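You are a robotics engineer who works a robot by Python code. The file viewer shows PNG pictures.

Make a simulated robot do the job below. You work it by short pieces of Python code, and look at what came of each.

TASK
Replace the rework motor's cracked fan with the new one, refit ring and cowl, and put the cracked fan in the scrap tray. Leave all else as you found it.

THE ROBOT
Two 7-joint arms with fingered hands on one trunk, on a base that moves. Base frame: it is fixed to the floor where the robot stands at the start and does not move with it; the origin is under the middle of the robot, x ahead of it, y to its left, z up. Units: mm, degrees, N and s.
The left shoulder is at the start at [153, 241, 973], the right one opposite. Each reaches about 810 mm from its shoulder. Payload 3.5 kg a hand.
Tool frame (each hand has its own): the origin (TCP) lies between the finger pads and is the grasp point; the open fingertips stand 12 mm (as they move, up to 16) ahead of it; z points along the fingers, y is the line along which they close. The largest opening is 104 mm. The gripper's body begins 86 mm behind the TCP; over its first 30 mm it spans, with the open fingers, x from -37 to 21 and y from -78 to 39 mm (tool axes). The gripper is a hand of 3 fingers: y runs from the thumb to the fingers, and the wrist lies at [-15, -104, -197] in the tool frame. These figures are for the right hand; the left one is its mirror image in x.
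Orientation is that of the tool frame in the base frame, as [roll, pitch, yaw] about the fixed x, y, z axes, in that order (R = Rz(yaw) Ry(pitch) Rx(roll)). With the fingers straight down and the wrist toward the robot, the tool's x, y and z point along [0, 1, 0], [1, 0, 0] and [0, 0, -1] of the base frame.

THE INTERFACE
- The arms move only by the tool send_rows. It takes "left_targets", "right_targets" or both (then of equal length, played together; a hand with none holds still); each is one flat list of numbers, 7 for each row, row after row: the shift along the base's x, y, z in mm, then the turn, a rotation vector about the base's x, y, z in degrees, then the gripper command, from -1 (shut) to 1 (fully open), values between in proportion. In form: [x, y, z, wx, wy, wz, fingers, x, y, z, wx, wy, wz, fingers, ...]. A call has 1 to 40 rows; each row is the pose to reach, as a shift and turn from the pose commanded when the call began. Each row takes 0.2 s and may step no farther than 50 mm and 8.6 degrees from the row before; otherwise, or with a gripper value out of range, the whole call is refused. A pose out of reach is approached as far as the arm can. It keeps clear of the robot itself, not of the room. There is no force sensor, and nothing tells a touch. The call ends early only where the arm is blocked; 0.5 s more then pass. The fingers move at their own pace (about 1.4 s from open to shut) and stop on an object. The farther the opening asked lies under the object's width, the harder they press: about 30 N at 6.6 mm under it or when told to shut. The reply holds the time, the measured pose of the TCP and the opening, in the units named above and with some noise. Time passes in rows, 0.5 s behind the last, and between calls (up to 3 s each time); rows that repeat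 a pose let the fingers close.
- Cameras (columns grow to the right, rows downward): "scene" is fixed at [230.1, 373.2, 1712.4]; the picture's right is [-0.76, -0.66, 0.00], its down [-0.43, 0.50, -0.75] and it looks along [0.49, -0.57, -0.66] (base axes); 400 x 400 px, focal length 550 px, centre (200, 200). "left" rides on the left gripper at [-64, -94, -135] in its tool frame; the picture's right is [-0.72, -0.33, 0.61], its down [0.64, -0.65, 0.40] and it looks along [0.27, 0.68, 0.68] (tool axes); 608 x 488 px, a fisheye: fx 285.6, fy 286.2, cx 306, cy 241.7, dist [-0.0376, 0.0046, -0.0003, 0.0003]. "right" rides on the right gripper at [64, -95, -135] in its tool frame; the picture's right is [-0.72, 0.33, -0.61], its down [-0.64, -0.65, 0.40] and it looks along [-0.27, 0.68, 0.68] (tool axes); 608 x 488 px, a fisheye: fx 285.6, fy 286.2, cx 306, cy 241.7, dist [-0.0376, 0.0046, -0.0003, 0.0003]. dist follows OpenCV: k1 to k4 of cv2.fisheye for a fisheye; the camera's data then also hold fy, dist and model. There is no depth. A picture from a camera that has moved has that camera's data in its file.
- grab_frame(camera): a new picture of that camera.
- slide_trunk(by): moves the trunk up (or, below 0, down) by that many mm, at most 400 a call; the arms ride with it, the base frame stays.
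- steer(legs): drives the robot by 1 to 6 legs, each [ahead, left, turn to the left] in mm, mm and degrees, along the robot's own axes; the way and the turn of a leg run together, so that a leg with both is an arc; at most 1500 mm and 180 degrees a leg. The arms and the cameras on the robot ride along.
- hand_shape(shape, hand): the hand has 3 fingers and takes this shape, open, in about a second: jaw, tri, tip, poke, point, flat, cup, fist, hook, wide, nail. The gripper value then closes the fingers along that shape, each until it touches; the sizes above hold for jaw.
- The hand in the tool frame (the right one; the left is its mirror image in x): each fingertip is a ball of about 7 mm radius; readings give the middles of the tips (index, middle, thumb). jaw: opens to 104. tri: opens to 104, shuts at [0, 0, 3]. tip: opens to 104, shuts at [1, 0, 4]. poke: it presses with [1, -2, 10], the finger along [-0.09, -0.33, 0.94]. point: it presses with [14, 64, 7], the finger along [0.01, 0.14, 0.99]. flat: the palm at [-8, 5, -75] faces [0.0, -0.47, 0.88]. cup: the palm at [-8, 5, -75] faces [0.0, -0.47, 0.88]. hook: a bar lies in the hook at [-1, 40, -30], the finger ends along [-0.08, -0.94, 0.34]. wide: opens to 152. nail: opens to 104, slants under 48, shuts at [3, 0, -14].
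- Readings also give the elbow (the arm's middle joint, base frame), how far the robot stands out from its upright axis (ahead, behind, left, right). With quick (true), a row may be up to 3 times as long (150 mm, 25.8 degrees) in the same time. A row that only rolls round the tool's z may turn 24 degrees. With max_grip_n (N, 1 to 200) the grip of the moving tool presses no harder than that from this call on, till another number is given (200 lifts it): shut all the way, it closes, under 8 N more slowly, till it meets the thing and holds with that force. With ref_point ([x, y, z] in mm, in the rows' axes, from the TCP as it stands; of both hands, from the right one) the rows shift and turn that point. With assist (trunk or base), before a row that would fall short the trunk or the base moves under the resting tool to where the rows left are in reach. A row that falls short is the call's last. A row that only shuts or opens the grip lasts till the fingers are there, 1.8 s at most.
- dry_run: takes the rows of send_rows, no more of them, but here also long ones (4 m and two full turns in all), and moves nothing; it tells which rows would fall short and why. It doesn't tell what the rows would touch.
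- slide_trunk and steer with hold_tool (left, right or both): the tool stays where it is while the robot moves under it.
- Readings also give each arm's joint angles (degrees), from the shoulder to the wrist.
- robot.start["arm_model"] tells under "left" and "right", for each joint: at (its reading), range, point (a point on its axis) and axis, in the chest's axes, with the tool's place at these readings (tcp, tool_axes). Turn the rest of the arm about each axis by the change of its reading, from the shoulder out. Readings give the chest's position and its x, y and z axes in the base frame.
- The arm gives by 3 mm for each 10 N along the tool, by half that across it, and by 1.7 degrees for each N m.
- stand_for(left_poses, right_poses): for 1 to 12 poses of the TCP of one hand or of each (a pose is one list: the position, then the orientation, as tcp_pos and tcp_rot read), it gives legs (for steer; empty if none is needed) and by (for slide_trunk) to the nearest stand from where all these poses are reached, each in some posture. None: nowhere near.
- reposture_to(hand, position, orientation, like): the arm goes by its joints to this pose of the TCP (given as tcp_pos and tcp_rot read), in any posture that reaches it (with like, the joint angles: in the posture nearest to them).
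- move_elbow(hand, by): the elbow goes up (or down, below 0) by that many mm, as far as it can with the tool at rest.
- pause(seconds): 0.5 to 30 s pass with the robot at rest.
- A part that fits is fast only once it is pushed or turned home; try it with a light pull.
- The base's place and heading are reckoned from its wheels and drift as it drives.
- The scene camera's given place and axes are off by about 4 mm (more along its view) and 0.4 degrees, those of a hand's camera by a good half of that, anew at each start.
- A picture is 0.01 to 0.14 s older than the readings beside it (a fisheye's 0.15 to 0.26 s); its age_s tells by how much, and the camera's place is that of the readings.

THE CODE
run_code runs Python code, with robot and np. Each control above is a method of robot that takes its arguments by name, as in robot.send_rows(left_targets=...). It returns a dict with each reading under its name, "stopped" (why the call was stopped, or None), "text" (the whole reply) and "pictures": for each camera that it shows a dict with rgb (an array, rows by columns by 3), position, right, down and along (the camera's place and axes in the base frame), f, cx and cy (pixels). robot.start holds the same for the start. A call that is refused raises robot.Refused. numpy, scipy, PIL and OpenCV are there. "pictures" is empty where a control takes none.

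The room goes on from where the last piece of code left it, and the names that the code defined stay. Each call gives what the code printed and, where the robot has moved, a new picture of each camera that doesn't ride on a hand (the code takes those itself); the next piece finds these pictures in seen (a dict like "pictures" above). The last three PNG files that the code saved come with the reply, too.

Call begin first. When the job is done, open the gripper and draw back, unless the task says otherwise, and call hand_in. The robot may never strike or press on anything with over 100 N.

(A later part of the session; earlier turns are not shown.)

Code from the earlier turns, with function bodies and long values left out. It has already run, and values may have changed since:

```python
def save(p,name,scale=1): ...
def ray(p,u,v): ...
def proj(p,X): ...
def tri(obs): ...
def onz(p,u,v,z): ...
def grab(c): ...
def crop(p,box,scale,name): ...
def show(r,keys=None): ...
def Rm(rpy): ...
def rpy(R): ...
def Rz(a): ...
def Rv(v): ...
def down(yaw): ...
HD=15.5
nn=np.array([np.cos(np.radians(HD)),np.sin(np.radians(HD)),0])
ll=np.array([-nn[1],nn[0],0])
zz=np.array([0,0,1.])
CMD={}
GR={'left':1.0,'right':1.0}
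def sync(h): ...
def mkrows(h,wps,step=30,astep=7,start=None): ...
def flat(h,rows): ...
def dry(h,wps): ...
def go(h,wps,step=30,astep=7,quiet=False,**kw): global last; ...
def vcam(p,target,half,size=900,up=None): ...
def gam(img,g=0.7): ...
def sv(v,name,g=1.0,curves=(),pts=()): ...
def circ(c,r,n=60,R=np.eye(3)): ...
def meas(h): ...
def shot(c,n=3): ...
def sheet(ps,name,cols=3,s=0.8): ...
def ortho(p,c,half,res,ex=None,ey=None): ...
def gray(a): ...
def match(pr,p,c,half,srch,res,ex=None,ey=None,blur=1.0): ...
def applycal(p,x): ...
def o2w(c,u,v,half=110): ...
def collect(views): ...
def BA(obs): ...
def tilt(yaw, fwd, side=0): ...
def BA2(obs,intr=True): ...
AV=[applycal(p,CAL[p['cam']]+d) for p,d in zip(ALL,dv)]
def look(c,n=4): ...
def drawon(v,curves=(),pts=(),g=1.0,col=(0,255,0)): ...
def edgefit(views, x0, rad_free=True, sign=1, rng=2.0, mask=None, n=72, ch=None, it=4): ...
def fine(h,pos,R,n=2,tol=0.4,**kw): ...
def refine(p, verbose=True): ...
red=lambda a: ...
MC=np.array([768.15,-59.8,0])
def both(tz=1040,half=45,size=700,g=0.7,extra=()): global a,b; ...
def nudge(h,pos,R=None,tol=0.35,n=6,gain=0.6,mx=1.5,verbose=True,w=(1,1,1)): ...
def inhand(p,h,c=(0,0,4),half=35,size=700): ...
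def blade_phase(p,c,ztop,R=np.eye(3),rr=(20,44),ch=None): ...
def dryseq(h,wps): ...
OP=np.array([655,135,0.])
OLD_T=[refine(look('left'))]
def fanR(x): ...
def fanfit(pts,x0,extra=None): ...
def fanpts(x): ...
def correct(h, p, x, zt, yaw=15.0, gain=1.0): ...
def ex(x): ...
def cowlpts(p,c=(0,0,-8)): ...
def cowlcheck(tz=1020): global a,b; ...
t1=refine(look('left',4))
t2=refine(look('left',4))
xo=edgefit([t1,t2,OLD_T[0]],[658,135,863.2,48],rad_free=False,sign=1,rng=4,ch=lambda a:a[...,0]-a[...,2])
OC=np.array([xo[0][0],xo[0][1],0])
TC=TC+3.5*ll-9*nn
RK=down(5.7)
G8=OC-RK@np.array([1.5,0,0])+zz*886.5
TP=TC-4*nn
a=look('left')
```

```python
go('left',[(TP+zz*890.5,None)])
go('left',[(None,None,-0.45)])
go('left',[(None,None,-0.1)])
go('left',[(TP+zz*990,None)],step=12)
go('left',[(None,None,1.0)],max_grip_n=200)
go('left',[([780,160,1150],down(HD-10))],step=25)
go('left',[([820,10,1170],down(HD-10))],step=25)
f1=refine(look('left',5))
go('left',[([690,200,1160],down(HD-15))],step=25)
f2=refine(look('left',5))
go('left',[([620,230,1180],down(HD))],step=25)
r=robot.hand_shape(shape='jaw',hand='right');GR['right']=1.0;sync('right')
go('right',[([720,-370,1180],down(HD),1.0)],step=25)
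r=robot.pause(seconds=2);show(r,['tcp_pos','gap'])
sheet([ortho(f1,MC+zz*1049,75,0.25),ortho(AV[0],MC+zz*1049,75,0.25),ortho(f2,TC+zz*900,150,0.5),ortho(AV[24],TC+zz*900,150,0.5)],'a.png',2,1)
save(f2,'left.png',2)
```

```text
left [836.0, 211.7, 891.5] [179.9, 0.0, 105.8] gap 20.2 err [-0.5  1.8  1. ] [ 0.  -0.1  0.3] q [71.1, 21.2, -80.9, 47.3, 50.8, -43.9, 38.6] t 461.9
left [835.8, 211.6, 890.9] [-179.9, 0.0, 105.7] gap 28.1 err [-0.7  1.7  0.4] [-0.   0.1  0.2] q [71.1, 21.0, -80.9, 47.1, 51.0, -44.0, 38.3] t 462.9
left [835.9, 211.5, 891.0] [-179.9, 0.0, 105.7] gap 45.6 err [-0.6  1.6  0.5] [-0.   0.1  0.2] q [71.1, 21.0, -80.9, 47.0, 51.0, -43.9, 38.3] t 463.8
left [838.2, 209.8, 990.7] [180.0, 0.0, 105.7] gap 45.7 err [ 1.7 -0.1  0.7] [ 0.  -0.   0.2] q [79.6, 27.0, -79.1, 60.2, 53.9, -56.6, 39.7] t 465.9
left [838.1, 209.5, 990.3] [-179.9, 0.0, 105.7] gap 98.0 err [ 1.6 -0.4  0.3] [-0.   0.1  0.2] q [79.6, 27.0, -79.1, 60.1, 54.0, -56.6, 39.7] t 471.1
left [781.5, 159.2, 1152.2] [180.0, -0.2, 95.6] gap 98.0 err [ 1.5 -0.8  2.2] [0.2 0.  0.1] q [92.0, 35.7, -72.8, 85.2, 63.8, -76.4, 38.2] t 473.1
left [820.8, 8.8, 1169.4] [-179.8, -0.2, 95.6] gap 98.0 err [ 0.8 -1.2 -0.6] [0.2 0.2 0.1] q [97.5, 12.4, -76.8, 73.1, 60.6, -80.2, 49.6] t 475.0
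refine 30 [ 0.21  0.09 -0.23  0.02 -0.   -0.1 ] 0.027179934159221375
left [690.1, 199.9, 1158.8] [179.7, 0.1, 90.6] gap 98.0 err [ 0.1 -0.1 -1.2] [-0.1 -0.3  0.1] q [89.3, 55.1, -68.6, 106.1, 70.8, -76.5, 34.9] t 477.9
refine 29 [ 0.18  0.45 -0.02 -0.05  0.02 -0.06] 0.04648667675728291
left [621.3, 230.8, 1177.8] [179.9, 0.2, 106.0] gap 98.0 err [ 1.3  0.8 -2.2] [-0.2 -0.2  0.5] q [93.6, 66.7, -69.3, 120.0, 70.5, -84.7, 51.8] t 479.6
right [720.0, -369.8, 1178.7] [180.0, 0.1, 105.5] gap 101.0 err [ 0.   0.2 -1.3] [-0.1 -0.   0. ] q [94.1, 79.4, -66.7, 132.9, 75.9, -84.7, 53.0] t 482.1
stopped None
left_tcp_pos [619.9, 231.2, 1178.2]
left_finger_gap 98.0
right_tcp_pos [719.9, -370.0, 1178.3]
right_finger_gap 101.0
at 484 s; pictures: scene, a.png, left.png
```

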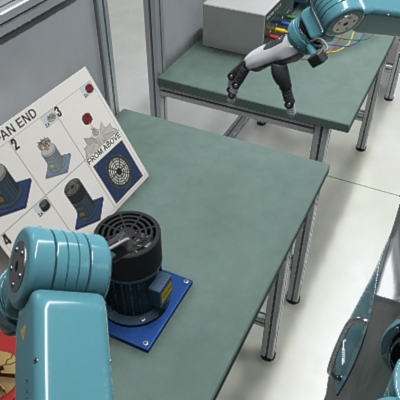

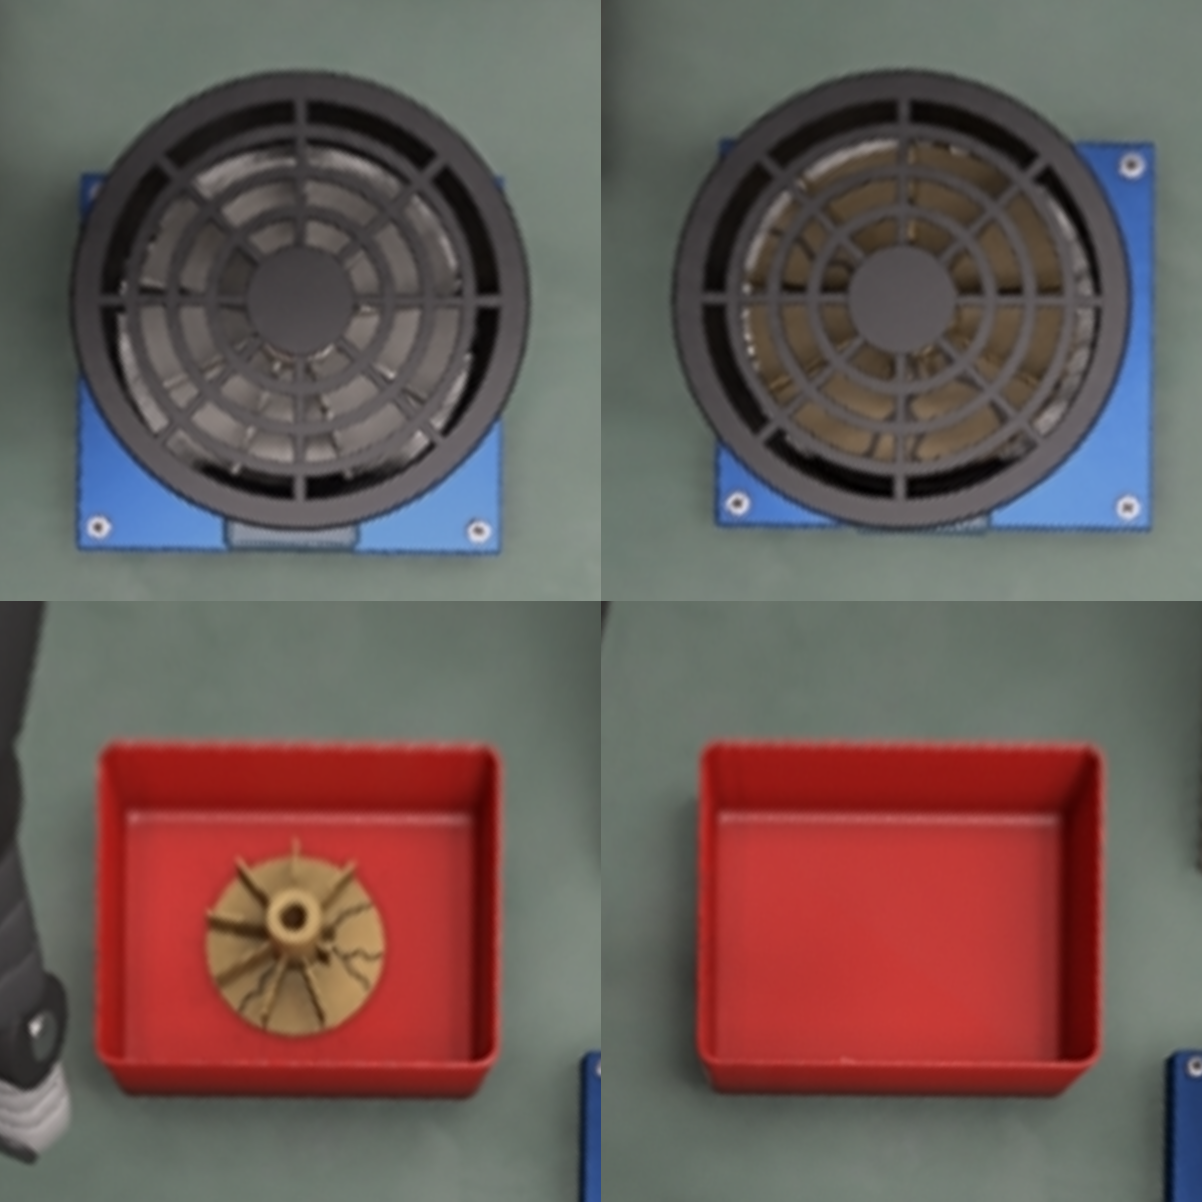

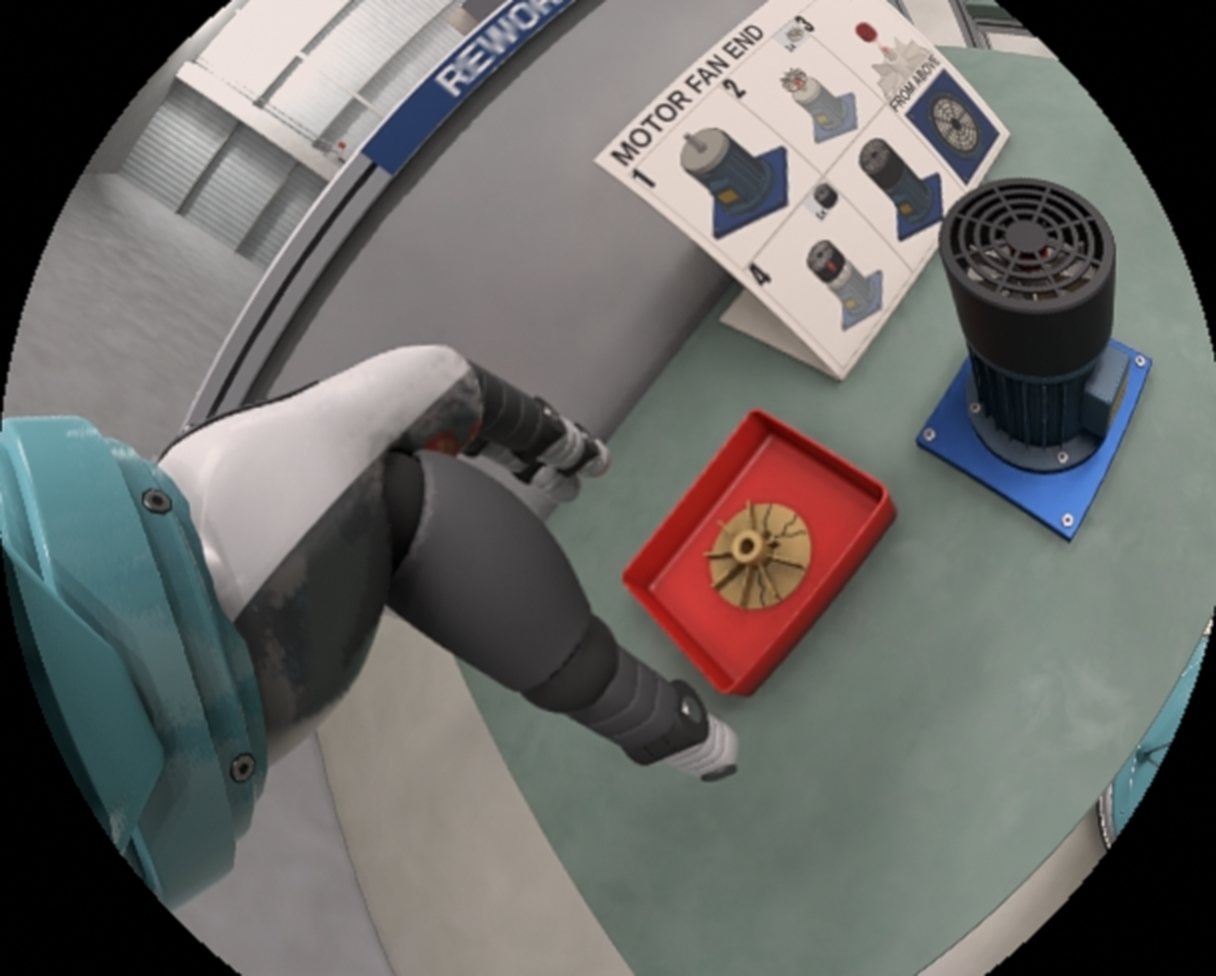

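Request:
hand_in()

```text
Handed in.
```

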